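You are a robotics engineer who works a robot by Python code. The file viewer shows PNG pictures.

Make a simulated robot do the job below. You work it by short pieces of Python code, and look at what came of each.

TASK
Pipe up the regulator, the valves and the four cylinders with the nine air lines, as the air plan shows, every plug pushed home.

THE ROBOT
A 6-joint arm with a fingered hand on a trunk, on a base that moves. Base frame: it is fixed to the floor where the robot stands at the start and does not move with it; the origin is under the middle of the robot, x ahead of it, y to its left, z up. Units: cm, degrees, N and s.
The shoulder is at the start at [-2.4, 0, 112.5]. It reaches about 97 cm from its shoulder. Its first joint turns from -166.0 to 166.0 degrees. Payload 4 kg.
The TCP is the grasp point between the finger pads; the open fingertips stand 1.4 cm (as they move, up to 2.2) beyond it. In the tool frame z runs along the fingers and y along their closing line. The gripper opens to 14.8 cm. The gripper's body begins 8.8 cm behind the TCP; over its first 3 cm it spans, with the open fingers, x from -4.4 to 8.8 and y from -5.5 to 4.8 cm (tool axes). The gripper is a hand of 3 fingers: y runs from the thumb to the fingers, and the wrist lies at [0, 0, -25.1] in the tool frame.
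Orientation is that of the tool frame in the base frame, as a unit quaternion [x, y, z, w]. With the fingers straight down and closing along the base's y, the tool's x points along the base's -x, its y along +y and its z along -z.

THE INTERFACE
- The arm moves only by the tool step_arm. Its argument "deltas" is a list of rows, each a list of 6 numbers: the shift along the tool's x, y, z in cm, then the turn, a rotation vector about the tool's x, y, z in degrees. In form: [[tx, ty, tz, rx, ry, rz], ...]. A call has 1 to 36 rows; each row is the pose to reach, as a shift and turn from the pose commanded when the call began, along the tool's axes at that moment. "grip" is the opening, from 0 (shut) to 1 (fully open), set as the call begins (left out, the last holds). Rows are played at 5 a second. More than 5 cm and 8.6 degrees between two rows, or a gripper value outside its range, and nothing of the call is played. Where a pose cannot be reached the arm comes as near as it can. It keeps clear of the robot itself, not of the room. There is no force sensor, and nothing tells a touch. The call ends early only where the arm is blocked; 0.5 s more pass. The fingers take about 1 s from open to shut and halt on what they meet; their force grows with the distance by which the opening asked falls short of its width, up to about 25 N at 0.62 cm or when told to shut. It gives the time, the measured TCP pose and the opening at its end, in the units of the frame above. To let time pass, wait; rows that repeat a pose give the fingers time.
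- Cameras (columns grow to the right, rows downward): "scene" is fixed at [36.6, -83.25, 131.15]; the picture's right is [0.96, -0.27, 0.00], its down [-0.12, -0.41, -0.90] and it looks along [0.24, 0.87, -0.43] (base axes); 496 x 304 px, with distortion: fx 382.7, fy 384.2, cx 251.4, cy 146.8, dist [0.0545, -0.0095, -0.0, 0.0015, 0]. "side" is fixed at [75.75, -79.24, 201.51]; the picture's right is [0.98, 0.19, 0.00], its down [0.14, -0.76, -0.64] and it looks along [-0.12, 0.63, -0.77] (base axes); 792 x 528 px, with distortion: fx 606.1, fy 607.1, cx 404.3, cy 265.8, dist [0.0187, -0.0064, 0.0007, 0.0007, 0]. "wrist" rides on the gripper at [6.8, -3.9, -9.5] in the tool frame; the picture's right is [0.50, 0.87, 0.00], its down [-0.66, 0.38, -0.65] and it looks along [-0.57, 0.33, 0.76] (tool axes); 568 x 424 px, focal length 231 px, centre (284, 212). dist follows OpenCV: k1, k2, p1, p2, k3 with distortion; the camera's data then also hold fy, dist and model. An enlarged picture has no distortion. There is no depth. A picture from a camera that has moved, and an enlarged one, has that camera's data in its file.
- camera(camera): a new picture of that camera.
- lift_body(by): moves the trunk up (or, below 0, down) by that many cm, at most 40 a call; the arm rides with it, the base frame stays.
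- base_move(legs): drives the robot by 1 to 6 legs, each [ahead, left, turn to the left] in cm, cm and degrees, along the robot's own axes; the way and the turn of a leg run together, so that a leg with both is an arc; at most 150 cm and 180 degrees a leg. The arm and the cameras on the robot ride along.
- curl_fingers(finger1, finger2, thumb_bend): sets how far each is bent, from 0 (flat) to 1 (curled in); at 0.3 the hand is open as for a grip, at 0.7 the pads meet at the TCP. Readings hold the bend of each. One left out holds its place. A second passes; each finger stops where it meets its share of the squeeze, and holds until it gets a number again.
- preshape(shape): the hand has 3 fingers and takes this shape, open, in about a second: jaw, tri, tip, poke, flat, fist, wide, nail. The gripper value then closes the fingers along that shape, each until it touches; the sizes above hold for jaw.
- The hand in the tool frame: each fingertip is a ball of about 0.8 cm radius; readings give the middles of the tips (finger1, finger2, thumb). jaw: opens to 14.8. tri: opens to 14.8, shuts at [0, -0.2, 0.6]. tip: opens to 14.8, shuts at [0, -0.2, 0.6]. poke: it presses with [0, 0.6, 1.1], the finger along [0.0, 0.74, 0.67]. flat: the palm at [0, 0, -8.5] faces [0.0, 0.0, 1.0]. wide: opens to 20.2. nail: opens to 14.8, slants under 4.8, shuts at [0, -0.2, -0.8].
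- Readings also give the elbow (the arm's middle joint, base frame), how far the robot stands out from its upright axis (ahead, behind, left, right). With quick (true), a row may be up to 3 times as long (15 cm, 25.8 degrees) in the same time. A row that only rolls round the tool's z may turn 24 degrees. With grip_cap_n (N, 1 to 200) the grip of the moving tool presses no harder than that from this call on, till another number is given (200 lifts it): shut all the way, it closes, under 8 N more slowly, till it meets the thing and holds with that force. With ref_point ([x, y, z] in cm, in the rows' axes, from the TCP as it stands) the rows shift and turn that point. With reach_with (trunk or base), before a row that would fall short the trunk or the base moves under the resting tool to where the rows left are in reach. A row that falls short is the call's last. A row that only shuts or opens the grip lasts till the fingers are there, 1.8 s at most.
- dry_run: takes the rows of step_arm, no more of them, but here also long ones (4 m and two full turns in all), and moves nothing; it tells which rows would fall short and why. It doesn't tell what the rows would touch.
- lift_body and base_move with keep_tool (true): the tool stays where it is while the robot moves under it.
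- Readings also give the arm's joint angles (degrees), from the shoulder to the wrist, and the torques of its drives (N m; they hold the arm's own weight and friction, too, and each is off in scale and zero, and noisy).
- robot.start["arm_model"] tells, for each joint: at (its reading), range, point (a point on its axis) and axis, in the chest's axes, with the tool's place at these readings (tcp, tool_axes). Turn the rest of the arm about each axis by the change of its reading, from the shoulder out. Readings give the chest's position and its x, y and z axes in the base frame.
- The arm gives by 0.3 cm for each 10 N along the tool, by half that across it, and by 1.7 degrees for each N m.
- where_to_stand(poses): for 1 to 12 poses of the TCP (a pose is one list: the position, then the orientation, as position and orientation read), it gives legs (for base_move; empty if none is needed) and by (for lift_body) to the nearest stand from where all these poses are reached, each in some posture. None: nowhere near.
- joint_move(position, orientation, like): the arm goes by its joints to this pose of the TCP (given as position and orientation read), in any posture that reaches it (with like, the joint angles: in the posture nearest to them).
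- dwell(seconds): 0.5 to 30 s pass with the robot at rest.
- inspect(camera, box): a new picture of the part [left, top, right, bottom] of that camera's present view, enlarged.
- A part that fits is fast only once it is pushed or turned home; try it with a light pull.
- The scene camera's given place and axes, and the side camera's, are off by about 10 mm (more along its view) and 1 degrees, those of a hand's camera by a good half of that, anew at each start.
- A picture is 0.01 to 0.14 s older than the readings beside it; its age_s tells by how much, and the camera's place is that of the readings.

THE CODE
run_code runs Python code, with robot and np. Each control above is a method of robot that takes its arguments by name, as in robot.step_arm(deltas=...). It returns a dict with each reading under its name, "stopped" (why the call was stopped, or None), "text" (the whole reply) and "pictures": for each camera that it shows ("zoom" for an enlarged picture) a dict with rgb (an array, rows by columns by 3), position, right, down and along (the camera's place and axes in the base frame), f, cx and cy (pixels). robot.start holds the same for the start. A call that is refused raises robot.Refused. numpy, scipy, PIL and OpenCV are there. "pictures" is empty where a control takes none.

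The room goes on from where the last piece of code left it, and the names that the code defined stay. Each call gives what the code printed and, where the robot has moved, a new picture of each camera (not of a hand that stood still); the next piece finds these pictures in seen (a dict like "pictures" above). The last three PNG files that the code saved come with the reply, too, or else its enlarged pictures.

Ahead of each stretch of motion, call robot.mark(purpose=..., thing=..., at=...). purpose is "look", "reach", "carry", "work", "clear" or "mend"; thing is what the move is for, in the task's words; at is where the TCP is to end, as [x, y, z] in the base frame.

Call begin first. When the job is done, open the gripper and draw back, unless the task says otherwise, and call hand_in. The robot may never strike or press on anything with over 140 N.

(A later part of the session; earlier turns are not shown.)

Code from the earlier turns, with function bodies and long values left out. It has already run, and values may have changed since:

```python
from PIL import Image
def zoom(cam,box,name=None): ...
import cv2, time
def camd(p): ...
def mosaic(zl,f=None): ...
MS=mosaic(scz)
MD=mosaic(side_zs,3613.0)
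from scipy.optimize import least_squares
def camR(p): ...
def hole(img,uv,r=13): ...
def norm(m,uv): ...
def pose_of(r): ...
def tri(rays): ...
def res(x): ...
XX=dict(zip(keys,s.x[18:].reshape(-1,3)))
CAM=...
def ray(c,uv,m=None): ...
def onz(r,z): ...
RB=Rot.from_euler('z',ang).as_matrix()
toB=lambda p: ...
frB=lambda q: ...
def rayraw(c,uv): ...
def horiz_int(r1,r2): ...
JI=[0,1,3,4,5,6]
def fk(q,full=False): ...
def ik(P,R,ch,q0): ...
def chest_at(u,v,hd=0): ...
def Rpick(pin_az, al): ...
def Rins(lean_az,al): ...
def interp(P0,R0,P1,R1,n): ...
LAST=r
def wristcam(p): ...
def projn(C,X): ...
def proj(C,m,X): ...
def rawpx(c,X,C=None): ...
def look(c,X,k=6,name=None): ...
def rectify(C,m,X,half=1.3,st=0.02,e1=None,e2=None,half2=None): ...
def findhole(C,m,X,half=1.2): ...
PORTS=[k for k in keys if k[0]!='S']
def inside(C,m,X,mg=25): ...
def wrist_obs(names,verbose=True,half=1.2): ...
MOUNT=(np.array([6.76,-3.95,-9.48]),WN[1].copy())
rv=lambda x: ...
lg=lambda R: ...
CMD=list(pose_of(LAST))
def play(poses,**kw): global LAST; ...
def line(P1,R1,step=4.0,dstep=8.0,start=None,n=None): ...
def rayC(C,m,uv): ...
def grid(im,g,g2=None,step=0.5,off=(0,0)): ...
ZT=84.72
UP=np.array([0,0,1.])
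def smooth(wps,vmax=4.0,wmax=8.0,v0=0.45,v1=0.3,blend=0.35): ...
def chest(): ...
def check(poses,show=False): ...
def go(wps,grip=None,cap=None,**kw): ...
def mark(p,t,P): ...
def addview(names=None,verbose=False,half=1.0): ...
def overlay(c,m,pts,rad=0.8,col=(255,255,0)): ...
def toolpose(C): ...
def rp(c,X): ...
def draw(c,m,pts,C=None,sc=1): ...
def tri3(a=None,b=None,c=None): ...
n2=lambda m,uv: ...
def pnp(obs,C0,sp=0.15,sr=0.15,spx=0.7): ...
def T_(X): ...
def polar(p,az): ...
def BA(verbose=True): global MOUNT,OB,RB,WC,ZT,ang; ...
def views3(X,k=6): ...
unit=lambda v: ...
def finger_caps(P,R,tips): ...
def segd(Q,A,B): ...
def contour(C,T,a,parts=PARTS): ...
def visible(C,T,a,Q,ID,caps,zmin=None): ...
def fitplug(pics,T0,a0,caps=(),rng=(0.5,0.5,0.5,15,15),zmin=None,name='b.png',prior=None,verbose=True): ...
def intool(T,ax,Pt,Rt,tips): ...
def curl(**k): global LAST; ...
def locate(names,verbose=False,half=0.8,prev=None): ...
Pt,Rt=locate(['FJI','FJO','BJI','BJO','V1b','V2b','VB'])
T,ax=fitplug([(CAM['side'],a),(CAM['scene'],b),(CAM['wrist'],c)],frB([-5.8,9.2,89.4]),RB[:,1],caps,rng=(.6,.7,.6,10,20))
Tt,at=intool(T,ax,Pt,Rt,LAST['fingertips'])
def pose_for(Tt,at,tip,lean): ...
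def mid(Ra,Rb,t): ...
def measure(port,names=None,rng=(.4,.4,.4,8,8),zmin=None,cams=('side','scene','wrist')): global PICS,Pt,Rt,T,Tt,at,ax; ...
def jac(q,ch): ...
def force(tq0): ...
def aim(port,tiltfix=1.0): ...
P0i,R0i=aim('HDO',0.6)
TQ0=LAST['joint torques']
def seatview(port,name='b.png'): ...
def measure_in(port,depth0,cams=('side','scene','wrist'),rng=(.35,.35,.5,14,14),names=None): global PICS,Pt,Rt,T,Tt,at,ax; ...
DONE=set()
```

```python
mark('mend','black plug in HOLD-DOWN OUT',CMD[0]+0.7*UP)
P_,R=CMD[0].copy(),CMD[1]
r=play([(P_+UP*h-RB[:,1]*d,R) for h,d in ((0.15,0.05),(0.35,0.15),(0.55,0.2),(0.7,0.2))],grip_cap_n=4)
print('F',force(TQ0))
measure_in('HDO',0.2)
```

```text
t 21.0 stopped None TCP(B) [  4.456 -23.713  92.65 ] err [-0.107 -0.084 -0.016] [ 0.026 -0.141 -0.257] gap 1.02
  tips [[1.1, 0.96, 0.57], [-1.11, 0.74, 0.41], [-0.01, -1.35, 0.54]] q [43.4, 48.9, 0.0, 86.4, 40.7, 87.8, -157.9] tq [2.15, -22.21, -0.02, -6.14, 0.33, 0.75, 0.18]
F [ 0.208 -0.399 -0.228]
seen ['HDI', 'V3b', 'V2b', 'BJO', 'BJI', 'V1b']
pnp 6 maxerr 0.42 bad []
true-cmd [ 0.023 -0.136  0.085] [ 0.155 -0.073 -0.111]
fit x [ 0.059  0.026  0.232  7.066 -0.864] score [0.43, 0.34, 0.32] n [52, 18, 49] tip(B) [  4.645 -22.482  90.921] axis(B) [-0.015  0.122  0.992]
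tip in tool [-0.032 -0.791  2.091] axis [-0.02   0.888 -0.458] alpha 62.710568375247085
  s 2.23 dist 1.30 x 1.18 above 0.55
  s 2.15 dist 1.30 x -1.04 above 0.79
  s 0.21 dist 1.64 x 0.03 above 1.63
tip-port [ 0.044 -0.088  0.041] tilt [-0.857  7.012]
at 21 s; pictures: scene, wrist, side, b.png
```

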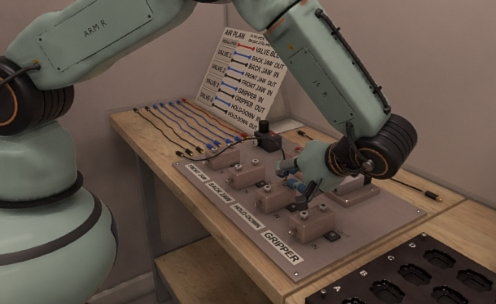

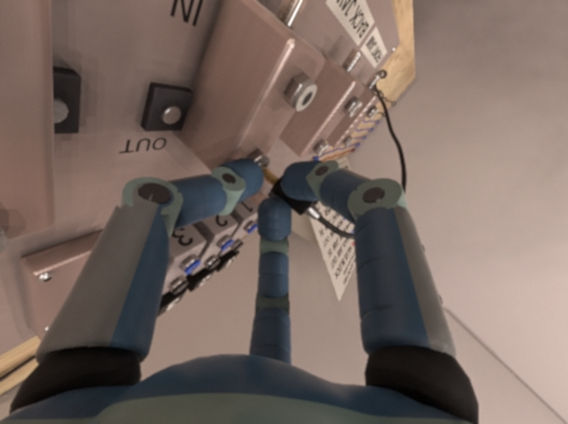

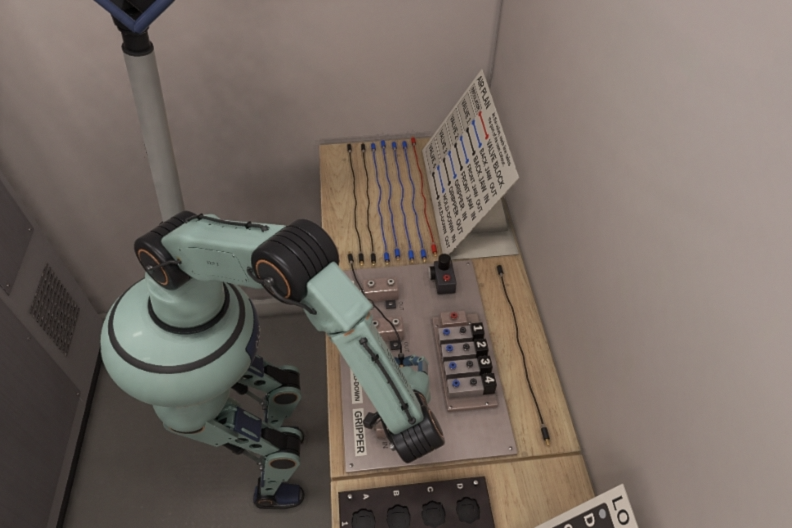

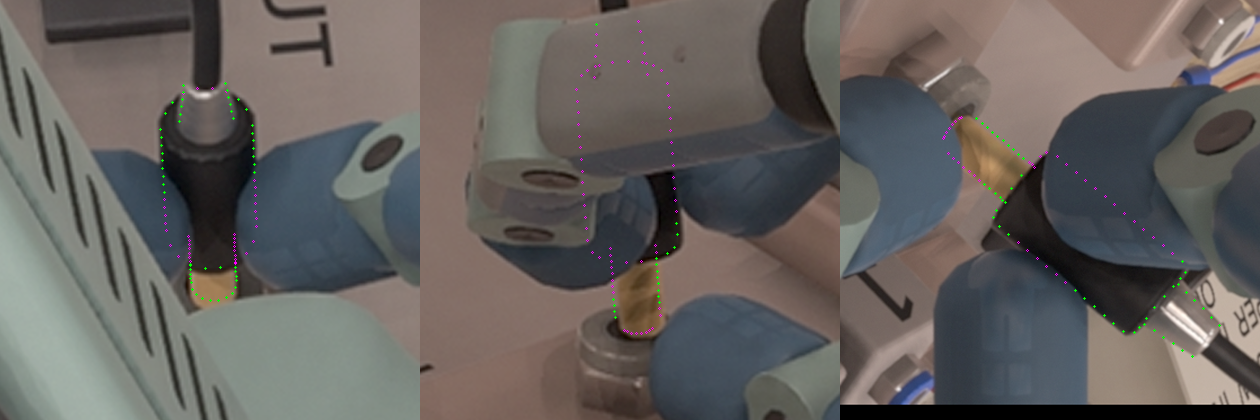

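```python
ZP=XX['FJI'][2]-ZT;print(ZP,toB(XX['L1']),ZT)
BOX={}
for n,v0 in (('FJ',0),('BJ',-11.2),('HD',-22.4),('GR',-33.6)):
    BOX[n]=(-1.6,6.2,v0-1.9,v0+1.9,0,ZP-1.0);BOX[n+'rod']=(-3.2,-1.6,v0-.45,v0+.45,2.3,3.2);BOX[n+'foot']=(3.3,5.9,v0-4.2,v0+4.2,0,1.15)
for i in range(4):
    v0=-15-4.2*i;BOX['V%d'%(i+1)]=(13.6,20.7,v0-1.9,v0+1.9,0,ZP-0.9);BOX['sol%d'%(i+1)]=(20.7,23.4,v0-1.7,v0+1.7,0,ZP+0.35)
BOX['plate']=(13.0,23.4,-33.3,-8.7,0,2.0);BOX['VBb']=(15.0,20.4,-12.8,-8.6,0,ZP-1.5);BOX['reg']=(15.6,19.8,-2.1,6.1,0,ZP-1.1)
BOX['gauge']=(14.2,15.6,2.0,5.4,1.1,4.5);BOX['board']=(-8.2,25.5,-41.3,8.3,-1,0.7);BOX['table']=(-11.2,38,-100,57.6,-4,0)
BOX['wall']=(38.6,60,-100,100,-100,100);BOX['lwall']=(-100,60,59.4,80,-100,100)
def wire(C,m):
    im=m['rgb'].copy()
    for n,b in BOX.items():
        if n in('wall','lwall','table'): continue
        z0=max(b[4],.7) if n!='board' else 0
        c=np.array([frB([b[i],b[2+j],ZT+(z0,b[5])[k]]) for i in (0,1) for j in (0,1) for k in (0,1)]);u=(proj(C,m,c)-.5).round().astype(int)
        for i in range(8):
            for d in (1,2,4):
                if not i&d and (d==1 or i&1): cv2.line(im,tuple(map(int,u[i])),tuple(map(int,u[i|d])),(0,255,0),1)
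    return im
Image.fromarray(wire(CAM['scene'],MS)[150:1000,450:1750]).save('a.png');Image.fromarray(wire(CAM['side'],MD)[780:2120,80:1220]).save('b.png')
```

```text
5.751187490326615 [-6.165  4.97  85.848] 85.13015838600037
at 21 s; pictures: a.png, b.png
```

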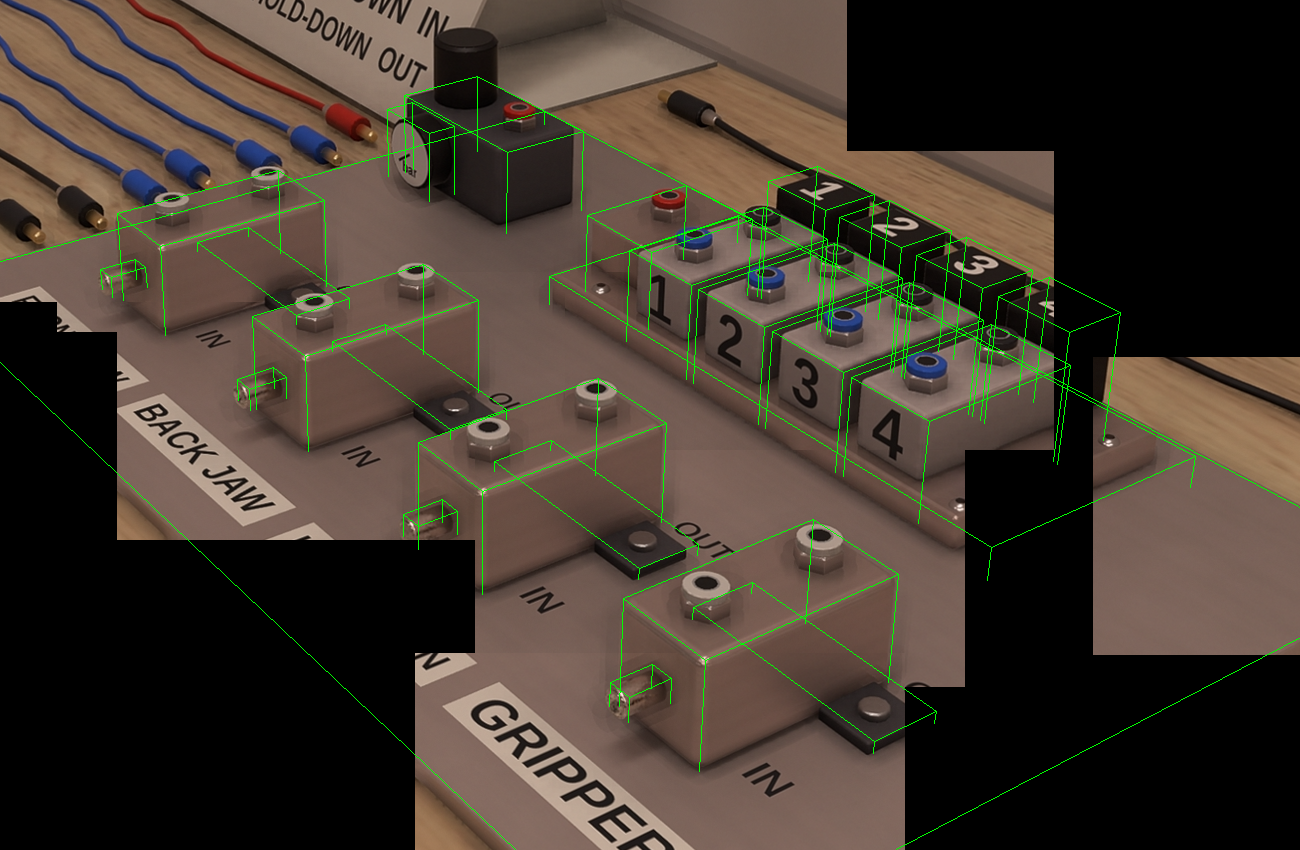

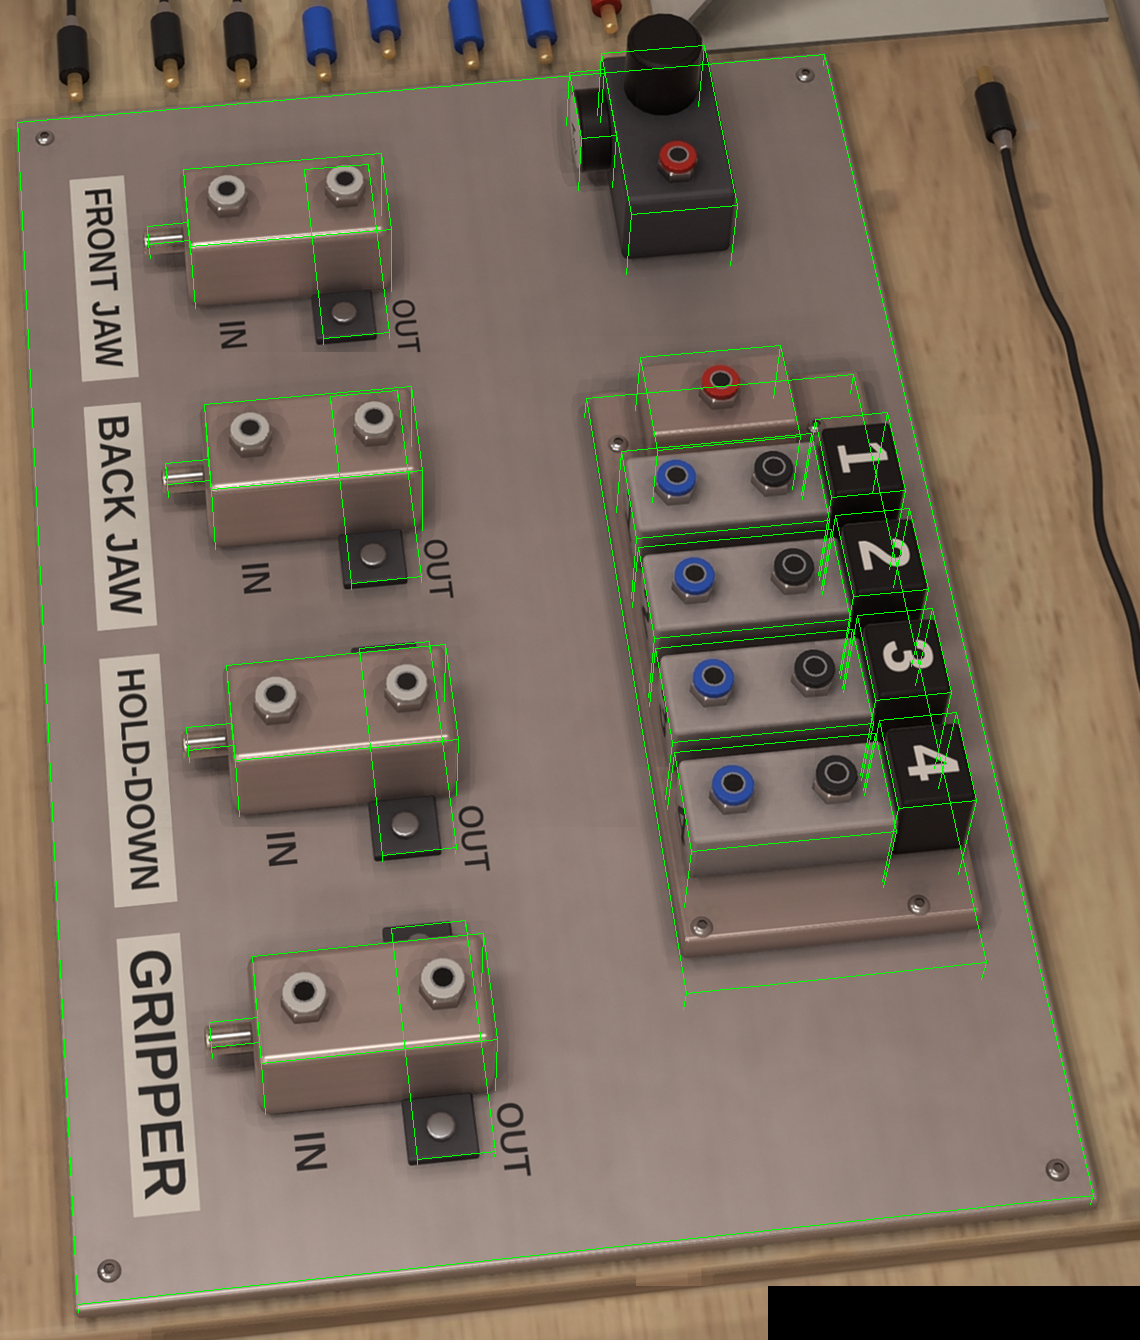

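```python
BOX['plate']=(13.0,23.3,-31.7,-8.7,0,2.0);BOX['board']=(-8.2,25.5,-41.3,8.3,-1,0.74)
from functools import lru_cache
@lru_cache(None)
def chain(rt,z=0.58):
    def ch(x):
        an=np.array([x[0],x[0]+x[1],x[0]+1.7*x[1]]);L=np.array([5.45,3.4,2.2])
        return np.c_[3.7-np.r_[0,np.cumsum(L*np.sin(an))],-9.35+np.r_[0,np.cumsum(L*np.cos(an))]]
    return ch(least_squares(lambda x:ch(x)[-1]-[rt,z],[-.25,.63]).x)
def hand_spheres(rs):
    S=[];N=[]
    for nm,rt,az in zip(('f1','f2','th'),rs,(30,150,-90)):
        e=np.array([np.cos(np.radians(az)),np.sin(np.radians(az))]);J=chain(round(rt,2))
        for i,n in ((0,5),(1,4),(2,5)):
            for t in np.linspace(0,1,n,endpoint=(i==2)):
                j=J[i]+(J[i+1]-J[i])*t;S.append([*(j[0]*e),j[1],(1.1,1.0,0.92-0.12*t)[i]]);N.append(nm+'pmd'[i]+('T' if i==2 and t==1 else ''))
        S.append([*(3.2*e),-10.2,1.7]);N.append('palm')
    for z,r in ((-12.6,3.9),(-16,3.9),(-19,4.0),(-25.1,6.0)): S.append([0,0,z,r]);N.append('wrist%d'%z)
    S.append([7.26,-4.16,-10.1,2.0]);N.append('cam');S.append([5.2,-3,-10.6,1.0]);N.append('camarm')
    return np.array(S),N
LINES={}   # name -> polyline (board frame, absolute z) of lines in place
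LOOSE={}   # name -> (tip, axis) of loose plugs, board frame
def sdf(Q,skip=()):
    """Q in board frame, z absolute; returns distance and the name"""
    D=[];Nn=[];q=Q-[0,0,ZT]
    for n,b in BOX.items():
        lo=np.array(b[0::2]);hi=np.array(b[1::2]);d=np.maximum(lo-q,q-hi);D.append(np.linalg.norm(np.maximum(d,0),axis=1)+np.minimum(d.max(1),0));Nn.append(n)
    def cyl(c,r,top):
        d=np.c_[np.linalg.norm(Q[:,:2]-c[:2],axis=1)-r,Q[:,2]-top];return np.linalg.norm(np.maximum(d,0),axis=1)+np.minimum(d.max(1),0)
    for k in PORTS:
        c=toB(XX[k]);D.append(cyl(c,0.72,c[2]));Nn.append('port'+k)
        if k in DONE: D.append(np.minimum(cyl(c,0.6,c[2]+2.4),cyl(c,0.3,c[2]+4.2)));Nn.append('plug'+k)
    D.append(cyl(np.array([17.7,4.05]),1.5,ZT+7.7));Nn.append('knob')
    n=np.array([-0.866,0,0.5]);t=np.array([0.5,0,0.866]);w=q-[18.5,0,0]
    d=np.c_[np.abs(w@n+0.2)-0.2,np.maximum(-(w@t),w@t-30.5),np.maximum(9.4-q[:,1],q[:,1]-51.9)];D.append(np.linalg.norm(np.maximum(d,0),axis=1)+np.minimum(d.max(1),0));Nn.append('sign')
    for k,(t_,a_) in LOOSE.items():
        D.append(np.minimum(segd(Q,t_+1.6*a_,t_+3.2*a_)-0.62,segd(Q,t_+.3*a_,t_+4.3*a_)-0.32));Nn.append('loose'+k)
    for k,L in LINES.items():
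        D.append(np.linalg.norm(Q[:,None]-L[None],axis=2).min(1)-0.2);Nn.append('line'+k)
    keep=[i for i,n in enumerate(Nn) if not any(n.startswith(s) for s in skip)]
    return np.array(D)[keep],[Nn[i] for i in keep]
def clear(poses,rs=(1.4,1.4,1.0),skip=(),top=4,pr=True):
    S,N=hand_spheres(rs);best={}
    for i,(P,R) in enumerate(poses):
        D,Nn=sdf(toB(P+S[:,:3]@R.T),skip);D=D-S[:,3]
        for k,n in enumerate(Nn):
            j=D[k].argmin()
            if n not in best or D[k,j]<best[n][0]: best[n]=(D[k,j],N[j],i)
    o=sorted(best.items(),key=lambda kv:kv[1][0])[:top]
    if pr: print('clear:',' | '.join('%s-%s %.2f @%d'%(v[1],n,v[0],v[2]) for n,v in o))
    return o
for u,v in ((-5.8,-30.3),(-5.8,-29.5),(-6.1,-29.8),(-6.1,-29)):
    R=Rpick(-90,48);P=frB([u,v,ZT+0.74+0.8])-R@np.array([0,0.9,0.58]);print(u,v,end=' ');clear([(P,R),(P+2*UP,R),(P+4*UP,R)],(1.85,1.85,1.2),skip=('board',))
_=look('side',frB([-3,6,86]),5,'a.png');_=look('scene',frB([-3,6,86]),5,'b.png')
```

```text
-5.8 -30.3 clear: f2p-HD 0.05 @0 | f1dT-table 0.72 @0 | f2p-portHDI 1.18 @0 | f2p-HDrod 1.98 @0
-5.8 -29.5 clear: f2p-HD -0.67 @0 | f1dT-table 0.72 @0 | f2p-portHDI 0.78 @0 | f2p-HDrod 1.33 @0
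-6.1 -29.8 clear: f2p-HD -0.25 @0 | f1dT-table 0.72 @0 | f2p-portHDI 1.15 @0 | f2p-HDrod 1.56 @0
-6.1 -29 clear: f2p-HD -0.58 @0 | f1dT-table 0.72 @0 | f2p-portHDI 0.76 @0 | f2p-HDrod 0.98 @0
at 21 s; pictures: a.png, b.png
```

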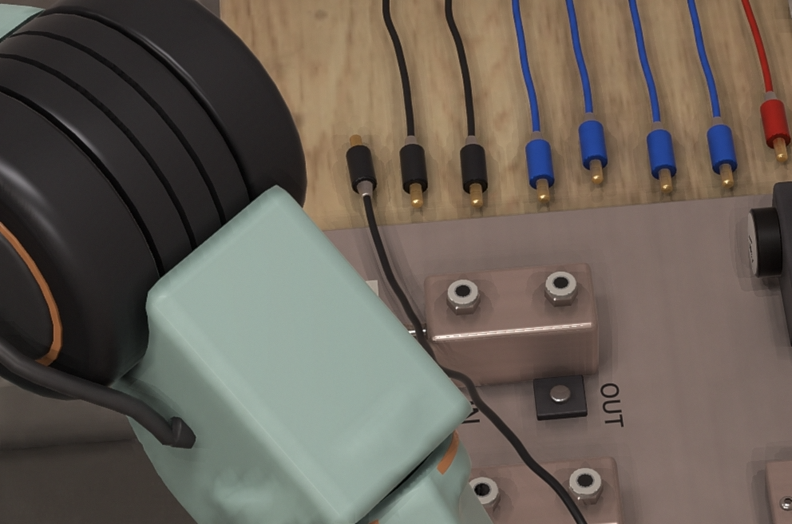

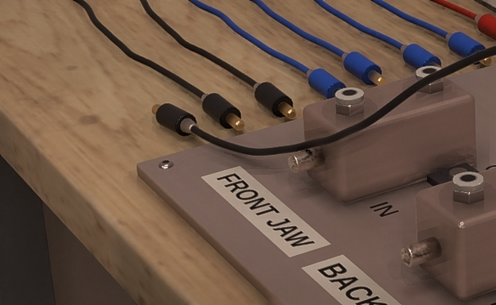

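```python
def pose_flat(Tt,at,tip,pin_az):
    h=-np.array([0,0,1.]);h=unit(h-(h@at)*at);A=np.array([h,np.cross(at,h),at]).T
    aw=-RB@np.array([np.cos(np.radians(pin_az)),np.sin(np.radians(pin_az)),0]);Bm=np.array([UP,np.cross(aw,UP),aw]).T
    R=Bm@A.T;return tip-R@Tt,R
ZB=ZT+0.75
Pl,Rl=pose_flat(Tt,at,frB([-5.9,-35.3,ZB+0.62]),-90)
R=CMD[1]
wp=[(CMD[0]+3*UP,R),(frB([-4.5,-30,96]),mid(R,Rl,0.75)),(Pl+3*UP,Rl),(Pl,Rl)]
ps=smooth(wp,vmax=3);clear(ps,(1.4,1.4,1.3),skip=('table',));clear([ps[-1]],(1.85,1.85,1.85),skip=('table',));check(ps)
R2=Rpick(-90,48);P2=frB([-5.9,-31.2,ZB+0.75])-R2@np.array([0,0.8,0.55]);clear(interp(Pl,Rl,P2,R2,5),(1.85,1.85,1.85),skip=('table','board'))
```

```text
clear: f2d-GRrod 0.18 @13 | f2m-GR 0.45 @13 | f2dT-board 0.48 @13 | thdT-portHDO 1.26 @0
clear: f2d-GRrod 0.08 @0 | f2m-GR 0.24 @0 | f2dT-board 0.37 @0 | f2d-portGRI 1.93 @0
rows 14 ik err 0.00 min [  29.   14.    0.   87.  -85.   20. -157.] max [ 44.  47.   0. 133.  40.  89. -38.] end [ 29.  25.   0. 133. -85.  20. -38.]
clear: f2d-GRrod 0.38 @0 | f2m-GR 0.50 @0 | f2p-HD 0.58 @4 | f2p-portHDI 1.78 @4
at 21 s; pictures: none, as the robot has not moved
```

```python
Pl=Pl-0.1*RB[:,0]
mark('mend','lay the black plug down for a firmer pinch',Pl)
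r=go([(CMD[0]+3*UP,R),(frB([-4.5,-30,96]),mid(R,Rl,0.75)),(Pl+3*UP,Rl),(Pl,Rl)],vmax=3,wmax=6.5)
X=frB([-6,-33.5,ZB+0.6]);a,b,c=views3(X)
```

```text
rows 17 ik err 0.00 min [  29.   14.    0.   87.  -85.   20. -157.] max [ 44.  47.   0. 133.  40.  89. -38.] end [ 29.  25.   0. 133. -85.  20. -38.]
t 25.0 stopped None TCP(B) [ -5.982 -33.514  88.   ] err [0.067 0.125 0.003] [0.437 0.043 0.169] gap 0.75
  tips [[0.8, 0.94, 0.4], [-0.68, 0.68, 0.2], [-0.01, -1.18, 0.57]] q [29.5, 24.5, 0.0, 133.3, -84.4, 19.7, -38.5] tq [1.51, -14.77, -0.2, -4.73, -0.19, 0.32, 0.09]
at 25 s; pictures: scene, wrist, side, a.png, c.png
```

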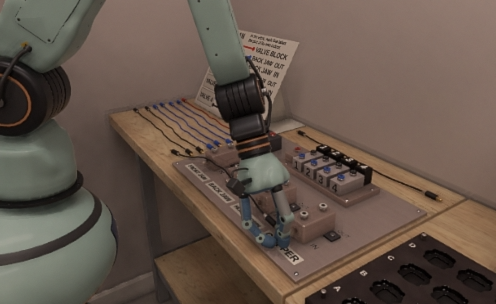

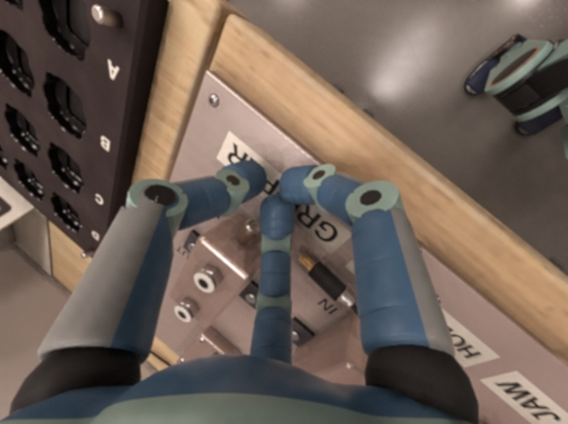

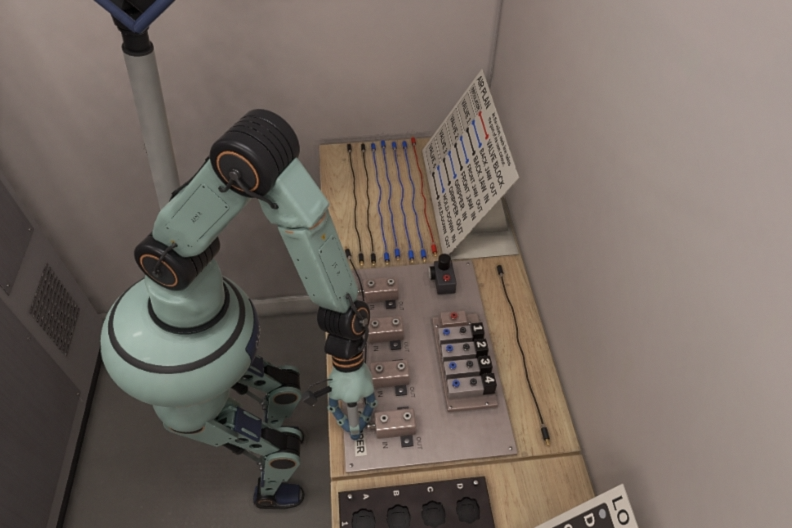

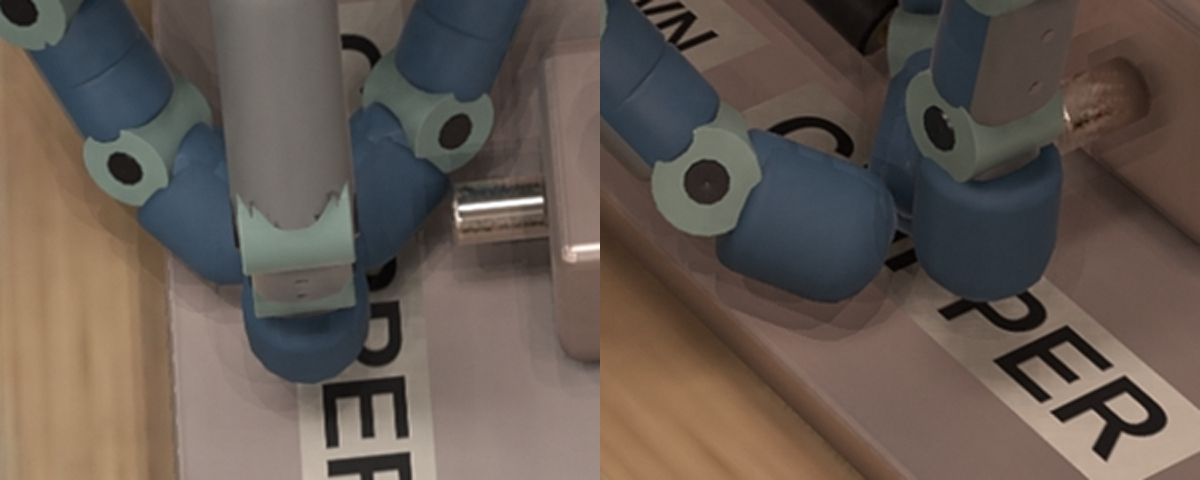

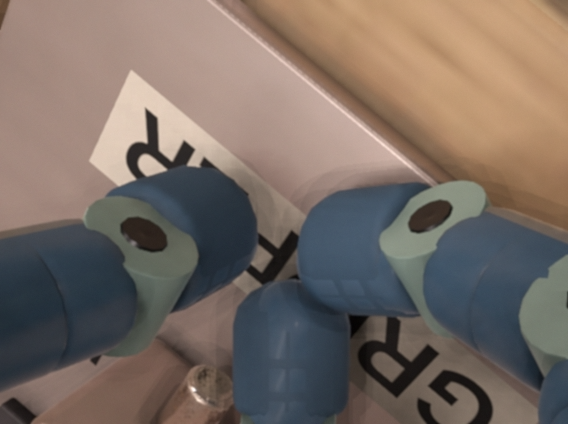

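```python
Pt,Rt=locate(['GRI','GRO','V4b','HDO','HDI'])
c=zoom('wrist',[270,220,440,347],'c.png')
b=look('scene',frB([-3,-22,86.5]),4,'b.png');a=look('side',frB([-3,0,86.5]),4,'a.png')
print(toB(onz(rayC(CAM['wrist'],seen['wrist'],(302,257)),ZB+.6)),toB(onz(rayC(CAM['wrist'],seen['wrist'],(352,305)),ZB+.6)))
```

```text
seen ['GRI', 'GRO']
pnp 2 maxerr 0.25 bad []
true-cmd [ 0.097 -0.077  0.03 ] [ 0.382 -0.013  0.123]
[ -2.735 -29.904  86.48 ] [ -2.377 -25.259  86.48 ]
at 25 s; pictures: c.png, b.png, a.png
```

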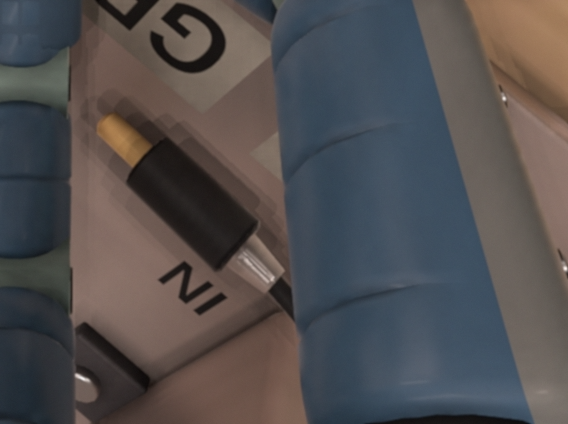

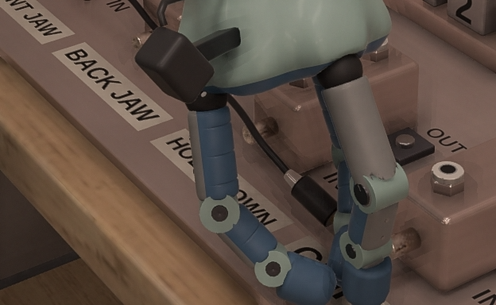

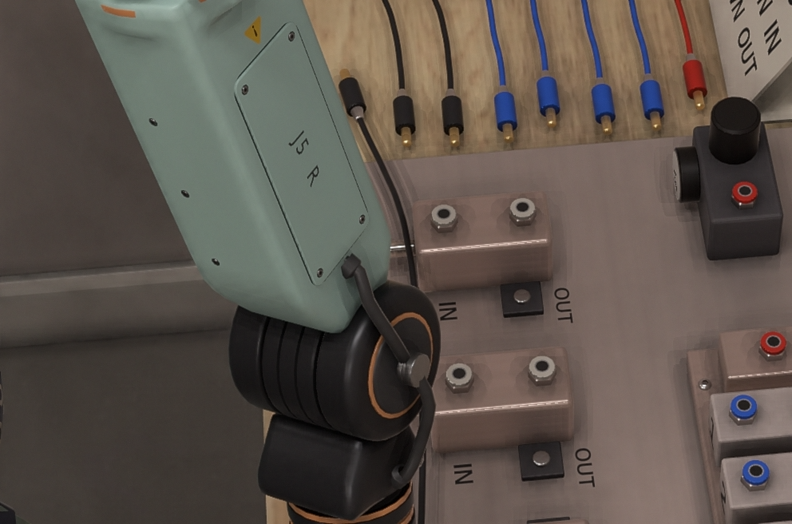

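```python
b=look('scene',frB([-2.6,-27.5,86.5]),6)
T,ax=fitplug([(CAM['scene'],b),(CAM['wrist'],c)],frB([-2.75,-29.8,ZB+.4]),RB@[0.05,1,0.15],finger_caps(Pt,Rt,LAST['fingertips']),rng=(.6,.6,.6,12,20))
Cc=T+2.4*ax;print(toB(Cc),toB(T+4.1*ax),ZB)
def Rdown(f2az):
    # upright hand, finger 2 pointing to board azimuth f2az
    x=np.radians(f2az+150);xv=np.array([np.cos(x),np.sin(x),0]);z=-UP
    return RB@np.array([xv,np.cross(z,xv),z]).T
Rg=Rdown(-3);print((Rg@[-.866,.5,0])@RB,lg(CMD[1].T@Rg))
Pg=np.r_[Cc[:2],ZB+0.85+0.58]
clear([(Pg+h*UP,Rg) for h in (0,1,2,3)],(2.4,2.4,2.4),skip=('table','board'))
```

```text
fit x [ -0.048   0.153  -0.24  -12.445   7.656] score [0.44, 0.37] n [51, 87] tip(B) [ -2.555 -30.011  86.248] axis(B) [-0.163  0.948  0.272]
[ -2.947 -27.734  86.9  ] [ -3.225 -26.122  87.362] 85.88015838600037
[ 0.999 -0.052  0.   ] [-26.64    7.57   33.615]
clear: f1m-HDrod 1.12 @0 | thm-GRrod 1.85 @0 | f1d-HD 1.95 @0 | f2d-HDfoot 2.36 @0
at 25 s; pictures: b.png
```

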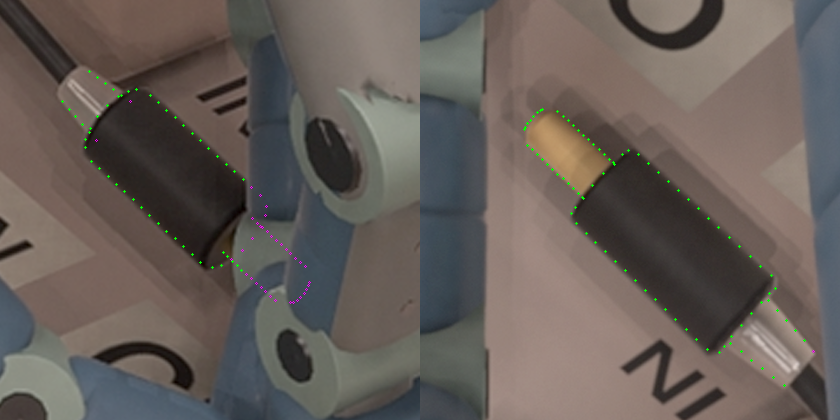

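```python
def pinch_pose(T,ax,s,al,deep=0.0,roll=0.0,yt=0.68):
    """tool pose with f1/f2 tips astride the plug axis at s from the pin tip"""
    a=-ax;up=unit(UP-(UP@a)*a);up=rv(a*roll)@up;al=np.radians(al)
    z=a*np.cos(al)-up*np.sin(al);y=-a*np.sin(al)-up*np.cos(al);R=np.array([np.cross(y,z),y,z]).T
    return T+s*ax-deep*up-R@np.array([0,yt,0.52]),R
for al in (45,55,65,75):
  for roll in (0,15,30,-15):
    P,R=pinch_pose(T,ax,4.1,al,0,roll);print(al,roll,end=' ');clear([(P,R)],(1.75,1.75,1.5),skip=('table',),top=3)
```

```text
45 0 clear: f2m-HD -1.80 @0 | f2m-portHDI -1.68 @0 | f2m-HDrod 0.41 @0
45 15 clear: f2m-HD -1.41 @0 | f2m-portHDI -1.09 @0 | f1dT-board 0.17 @0
45 30 clear: f2m-HD -0.73 @0 | f1dT-board -0.16 @0 | f2m-portHDI -0.10 @0
45 -15 clear: f2m-HD -2.51 @0 | f2m-portHDI -1.46 @0 | f2dT-board 0.17 @0
55 0 clear: f2m-HD -1.54 @0 | f2m-portHDI -1.27 @0 | f1dT-board 0.57 @0
55 15 clear: f2m-HD -1.08 @0 | f2m-portHDI -0.53 @0 | f1dT-board 0.20 @0
55 30 clear: f2d-HD -0.51 @0 | f1dT-board -0.14 @0 | f2m-portHDI 0.36 @0
55 -15 clear: f2m-HD -2.10 @0 | f2m-portHDI -1.25 @0 | f2dT-board 0.20 @0
65 0 clear: f2m-HD -1.22 @0 | f2m-portHDI -0.71 @0 | f1dT-board 0.60 @0
65 15 clear: f2m-HD -0.78 @0 | f2m-portHDI 0.09 @0 | f1dT-board 0.23 @0
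65 30 clear: f2d-HD -0.30 @0 | f1dT-board -0.11 @0 | f2m-portHDI 0.88 @0
65 -15 clear: f2m-HD -1.76 @0 | f2m-portHDI -0.79 @0 | f2dT-board 0.23 @0
75 0 clear: f2m-HD -0.86 @0 | f2m-portHDI -0.04 @0 | thm-GR 0.41 @0
75 15 clear: f2m-HD -0.39 @0 | f1dT-board 0.26 @0 | f2m-portHDI 0.59 @0
75 30 clear: f1dT-board -0.08 @0 | f2d-HD -0.05 @0 | f2m-portHDI 1.30 @0
75 -15 clear: f2m-HD -1.43 @0 | f2m-portHDI -0.20 @0 | f2dT-board 0.26 @0
at 25 s; pictures: none, as the robot has not moved
```

```python
for s_,al,ro in ((2.0,65,0),(2.0,72,0),(2.2,72,0),(2.2,72,8),(2.4,74,10)):
    P,R=pinch_pose(T,ax,s_,al,0,ro);print(s_,al,ro,end=' ');clear([(P+h*UP,R) for h in (0,1,2,3)],(1.9,1.9,2.0),skip=('table',),top=4)
```

```text
2.0 65 0 clear: thm-GR -0.43 @0 | f1dT-board 0.02 @0 | f2m-HD 0.08 @0 | thd-GRrod 0.29 @0
2.0 72 0 clear: thm-GR -0.53 @0 | thd-GRrod -0.07 @0 | f1dT-board 0.05 @0 | thm-portGRI 0.33 @0
2.2 72 0 clear: thm-GR -0.48 @0 | f1dT-board 0.10 @0 | thd-GRrod 0.13 @0 | thm-portGRI 0.41 @0
2.2 72 8 clear: f1dT-board -0.11 @0 | thm-GR 0.03 @0 | thd-GRrod 0.07 @0 | f2m-HD 0.72 @0
2.4 74 10 clear: f1dT-board -0.10 @0 | thm-GRrod 0.08 @0 | thd-GR 0.14 @0 | f2m-HD 0.74 @0
at 25 s; pictures: none, as the robot has not moved
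```

```python
Rg=Rdown(8);Pg=np.r_[Cc[:2],ZB+0.88+0.58]
wp=[(CMD[0]+3.2*UP-0.3*RB[:,0],mid(CMD[1],Rg,0.15)),(Pg+4*UP,Rg),(Pg,Rg)]
ps=smooth(wp,vmax=2.5);clear(ps[2:],(2.3,2.3,2.3),skip=('table','board'));clear(ps[:3],(1.3,1.3,1.3),skip=('table','board'))
mark('mend','fallen black plug',Pg)
r=play(ps[:2]);r=play(ps[2:],grip=0.2,grip_cap_n=6)
a,b,c=views3(Cc)
```

```text
clear: f2d-GR 0.85 @0 | thm-GRrod 1.14 @5 | f2m-HD 1.81 @5 | f1d-HDrod 1.89 @5
clear: f2d-GRrod 0.52 @0 | f2m-GR 0.71 @0 | f2m-portGRI 2.20 @0 | f2p-HD 4.99 @0
t 25.9 stopped None TCP(B) [ -6.062 -33.196  91.08 ] err [-0.072 -0.154  0.025] [-0.324 -0.176 -0.168] gap 0.75
  tips [[0.8, 0.94, 0.4], [-0.68, 0.68, 0.2], [-0.01, -1.18, 0.57]] q [32.0, 19.2, 0.0, 130.9, -49.4, 19.2, -70.5] tq [1.65, -13.83, -0.43, -5.24, -0.13, 0.01, 0.1]
t 27.4 stopped None TCP(B) [ -2.714 -27.761  87.35 ] err [ 0.234 -0.027  0.01 ] [0.146 0.07  0.062] gap 2.82
  tips [[1.9, 1.1, 0.62], [-1.98, 1.06, 0.56], [-0.05, -2.26, 0.6]] q [34.2, 26.0, 0.0, 122.6, 10.2, 25.6, -111.2] tq [2.09, -15.58, -0.28, -4.72, 0.0, -0.18, 0.05]
at 27 s; pictures: scene, wrist, side, a.png, c.png
```

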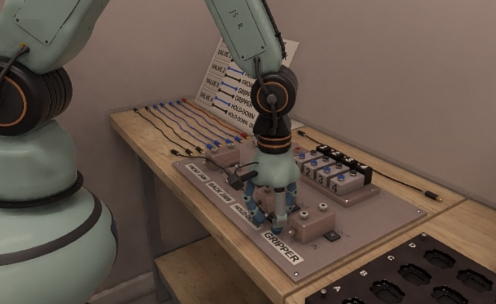

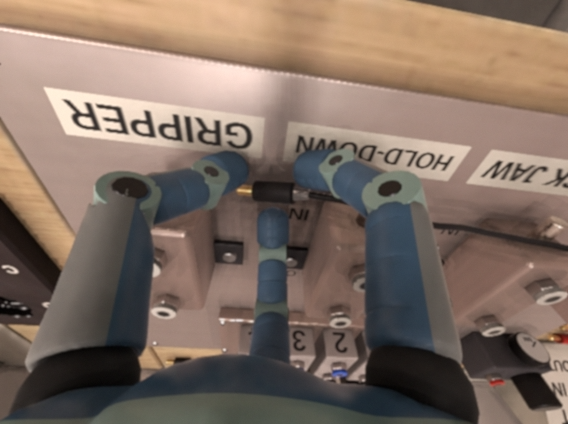

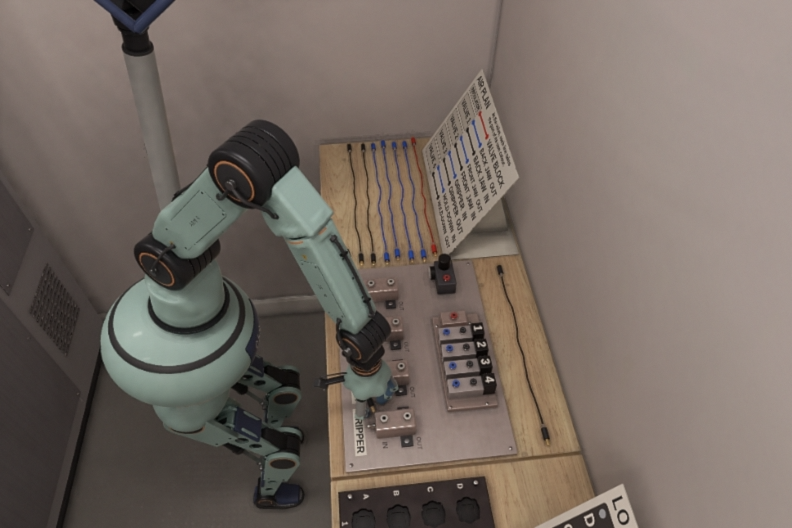

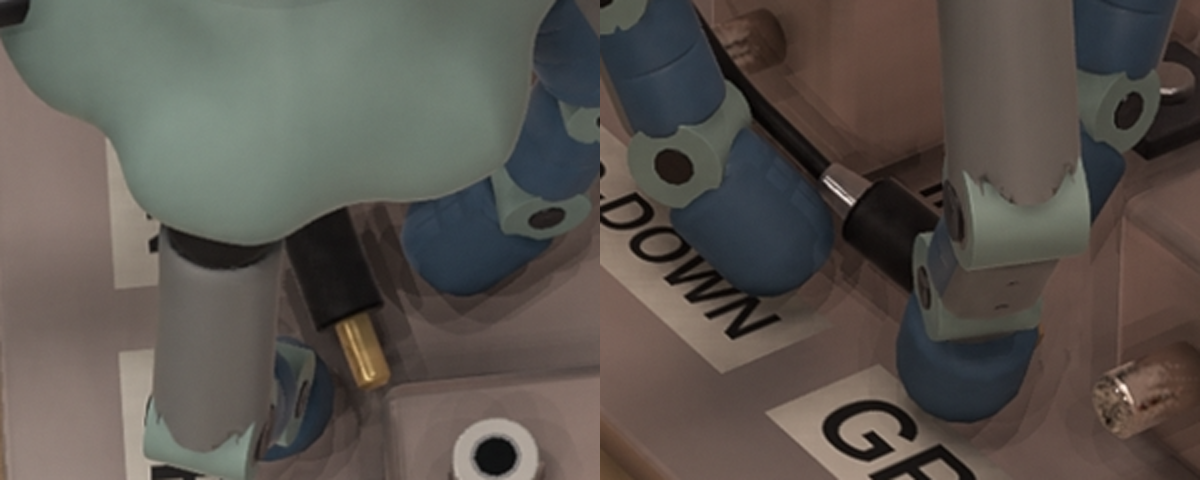

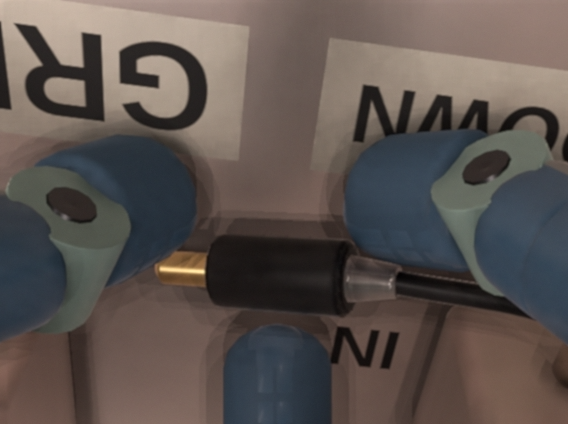

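```python
r=play([tuple(CMD)]*3,grip=0,grip_cap_n=6)
a,b,c=views3(Cc)
Rd=rv(RB[:,1]*-14)@Rdown(3)
print('lean',(-Rd[:,2])@RB)
Pd=frB([-5.9,-32.5,ZB+1.15])-Rd@np.array([0,0,.58])
ps=smooth([(CMD[0]+1.0*UP-1.5*RB[:,0],mid(CMD[1],Rd,.4)),(Pd+0.9*UP+2.5*RB[:,1],Rd),(Pd,Rd)],vmax=1.5)
clear(ps,(2.0,2.0,2.0),skip=('table',));clear(ps[-1:],(2.3,2.3,2.3),skip=('table',))
```

```text
t 28.8 stopped None TCP(B) [ -2.752 -27.749  87.31 ] err [ 0.196 -0.015 -0.03 ] [0.146 0.07  0.062] gap 1.44
  tips [[1.47, 0.85, 0.5], [-1.39, 0.76, 0.6], [0.01, -1.31, 0.55]] q [34.2, 26.0, 0.0, 122.7, 10.2, 25.4, -111.2] tq [1.38, -15.6, 0.09, -4.85, -0.07, -0.21, 0.06]
lean [-0.242 -0.     0.97 ]
clear: f2d-GRrod -0.04 @6 | f2m-GR 0.06 @6 | f1dT-board 0.10 @6 | f2m-portGRI 1.10 @6
clear: f2m-GR -0.13 @0 | f2d-GRrod -0.03 @0 | f1dT-board 0.06 @0 | f2m-portGRI 0.92 @0
at 29 s; pictures: scene, wrist, side, a.png, c.png
```

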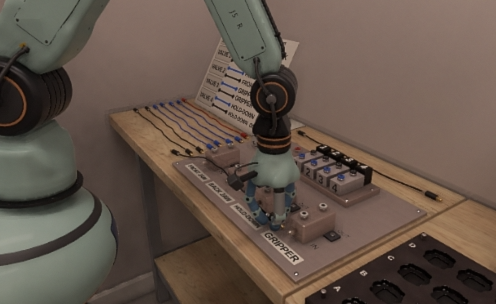

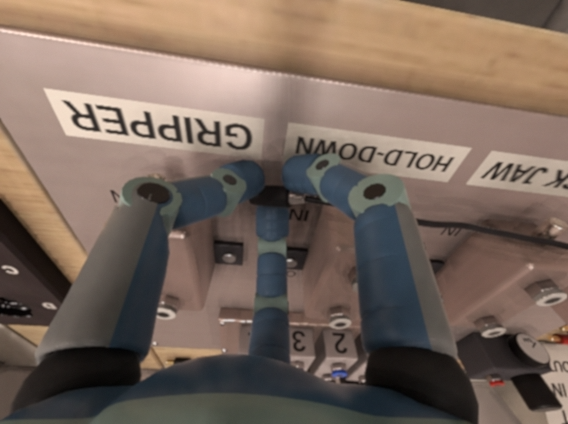

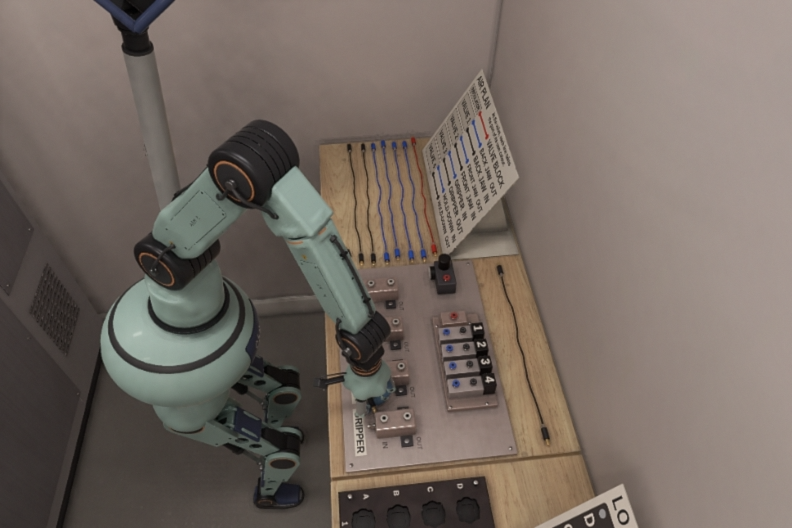

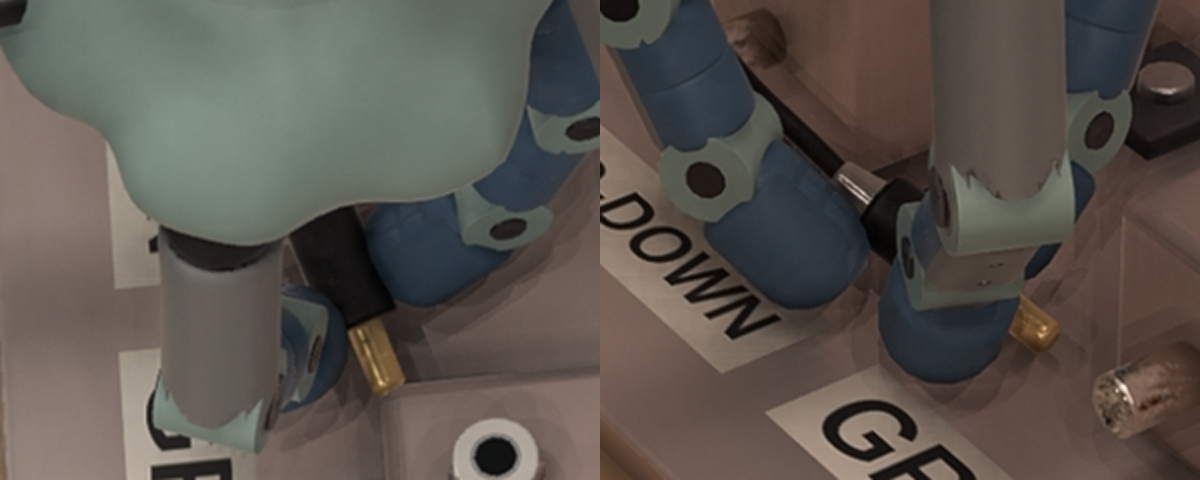

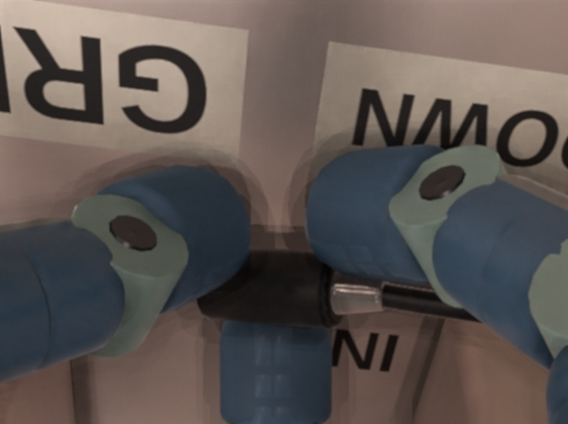

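```python
Rd=rv(RB[:,1]*-21)@Rdown(3)
Pd=frB([-6.2,-32.4,ZB+1.25])-Rd@np.array([0,0,.58])
ps=smooth([(CMD[0]+1.0*UP-1.7*RB[:,0],mid(CMD[1],Rd,.4)),(Pd+0.9*UP+2.5*RB[:,1],Rd),(Pd,Rd)],vmax=1.5,wmax=6)
clear(ps,(1.7,1.7,1.5),skip=('table',));clear(ps[-1:],(2.2,2.2,2.2),skip=('table',));assert check(ps)
mark('mend','fallen black plug',Pd)
r=play(ps)
r=play([tuple(CMD)]*2+[(CMD[0]+h*UP-0.3*h*RB[:,0],CMD[1]) for h in (0.7,2.0,2.8)],grip=0.18)
X=frB([-6,-32.4,ZB+0.6]);a,b,c=views3(X)
```

```text
clear: f1dT-board 0.13 @7 | f2d-GRrod 0.47 @7 | f2m-GR 1.08 @7 | f2m-HD 1.95 @0
clear: f1dT-board 0.03 @0 | f2d-GRrod 0.31 @0 | f2d-GR 0.66 @0 | f2m-portGRI 1.75 @0
rows 8 ik err 0.00 min [  36.   21.    0.  125.   16.   17. -195.] max [  52.   25.    0.  137.   85.   23. -117.] end [  52.   25.    0.  134.   84.   22. -195.]
Traceback (most recent call last):
  File "code42", line 5, in <module>
    clear(ps,(1.7,1.7,1.5),skip=('table',));clear(ps[-1:],(2.2,2.2,2.2),skip=('table',));assert check(ps)
                                                                                                ~~~~~^^^^
AssertionError
at 29 s; pictures: none, as the robot has not moved
```

```python
for lu,lv,yw,u,v in ((10,0,8,-6.5,-32.0),(10,5,10,-6.5,-32.0),(12,6,12,-6.4,-32.2),(8,0,12,-6.5,-31.9)):
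    Rd=rv(RB[:,0]*-lv)@rv(RB[:,1]*-lu)@Rdown(yw)
    Pd=frB([u,v,ZB+1.2])-Rd@np.array([0,0,.58])
    ps=smooth([(CMD[0]+1.0*UP-1.9*RB[:,0],mid(CMD[1],Rd,.4)),(Pd+0.9*UP+2.5*RB[:,1],Rd),(Pd,Rd)],vmax=1.5,wmax=6)
    clear(ps[-1:],(2.1,2.1,2.1),skip=('table',));check(ps)
```

```text
clear: f1dT-board 0.19 @0 | f2m-GR 0.39 @0 | f2d-GRrod 0.80 @0 | f2m-portGRI 1.82 @0
rows 7 ik err 0.00 min [  35.   22.    0.  125.   13.   18. -154.] max [  47.   25.    0.  132.   43.   24. -115.] end [  47.   24.    0.  129.   43.   19. -154.]
clear: f1dT-board 0.04 @0 | f2m-GR 0.53 @0 | f2d-GRrod 1.00 @0 | f2m-portGRI 2.15 @0
rows 7 ik err 0.00 min [  35.   21.    0.  125.   12.   12. -158.] max [  44.   25.    0.  134.   45.   23. -114.] end [  44.   23.    0.  132.   45.   12. -158.]
clear: f1dT-board -0.04 @0 | f2m-GR 0.56 @0 | f2d-GRrod 0.92 @0 | f2m-portGRI 2.22 @0
rows 7 ik err 0.00 min [  35.   20.    0.  125.   12.   10. -176.] max [  45.   24.    0.  136.   61.   23. -114.] end [  45.   23.    0.  134.   61.   11. -176.]
clear: f1dT-board 0.21 @0 | f2m-GR 0.45 @0 | f2d-GRrod 1.09 @0 | f2m-portGRI 2.01 @0
rows 7 ik err 0.00 min [  35.   22.    0.  125.   12.   19. -150.] max [  46.   25.    0.  131.   35.   24. -115.] end [  46.   24.    0.  128.   35.   20. -150.]
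at 29 s; pictures: none, as the robot has not moved
```

```python
Rd=rv(RB[:,1]*-10)@Rdown(7)
Pd=frB([-6.45,-32.1,ZB+1.15])-Rd@np.array([0,0,.58])
ps=smooth([(CMD[0]+1.0*UP-1.9*RB[:,0],mid(CMD[1],Rd,.4)),(Pd+0.9*UP+2.5*RB[:,1],Rd),(Pd,Rd)],vmax=1.5,wmax=6)
assert check(ps)
mark('mend','fallen black plug',Pd)
r=play(ps)
r=play([tuple(CMD)]*2+[(CMD[0]+h*UP,CMD[1]) for h in (0.7,2.0,2.6)],grip=0.17)
X=frB([-6,-32.4,ZB+0.6]);a,b,c=views3(X)
```

```text
rows 7 ik err 0.00 min [  35.   22.    0.  125.   13.   18. -153.] max [  47.   25.    0.  132.   43.   24. -115.] end [  47.   24.    0.  129.   43.   19. -153.]
t 30.7 stopped None TCP(B) [ -6.571 -31.961  87.63 ] err [-0.021  0.139  0.029] [ 0.201  0.159 -0.089] gap 1.39
  tips [[1.38, 0.92, 0.39], [-1.34, 0.79, 0.58], [0.01, -1.13, 0.54]] q [46.5, 24.5, 0.0, 129.0, 42.0, 19.0, -152.5] tq [1.95, -15.06, -0.31, -5.75, -0.14, -0.63, 0.08]
t 32.8 stopped None TCP(B) [ -6.491 -32.143  90.4  ] err [ 0.06  -0.043  0.199] [ 0.054  0.091 -0.102] gap 2.66
  tips [[1.71, 1.12, 0.58], [-1.8, 1.01, 0.72], [0.0, -2.1, 0.65]] q [46.9, 20.6, 0.0, 128.8, 35.4, 22.3, -145.8] tq [1.92, -14.05, -0.21, -5.88, -0.07, -0.16, 0.12]
at 33 s; pictures: scene, wrist, side, a.png, c.png
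```

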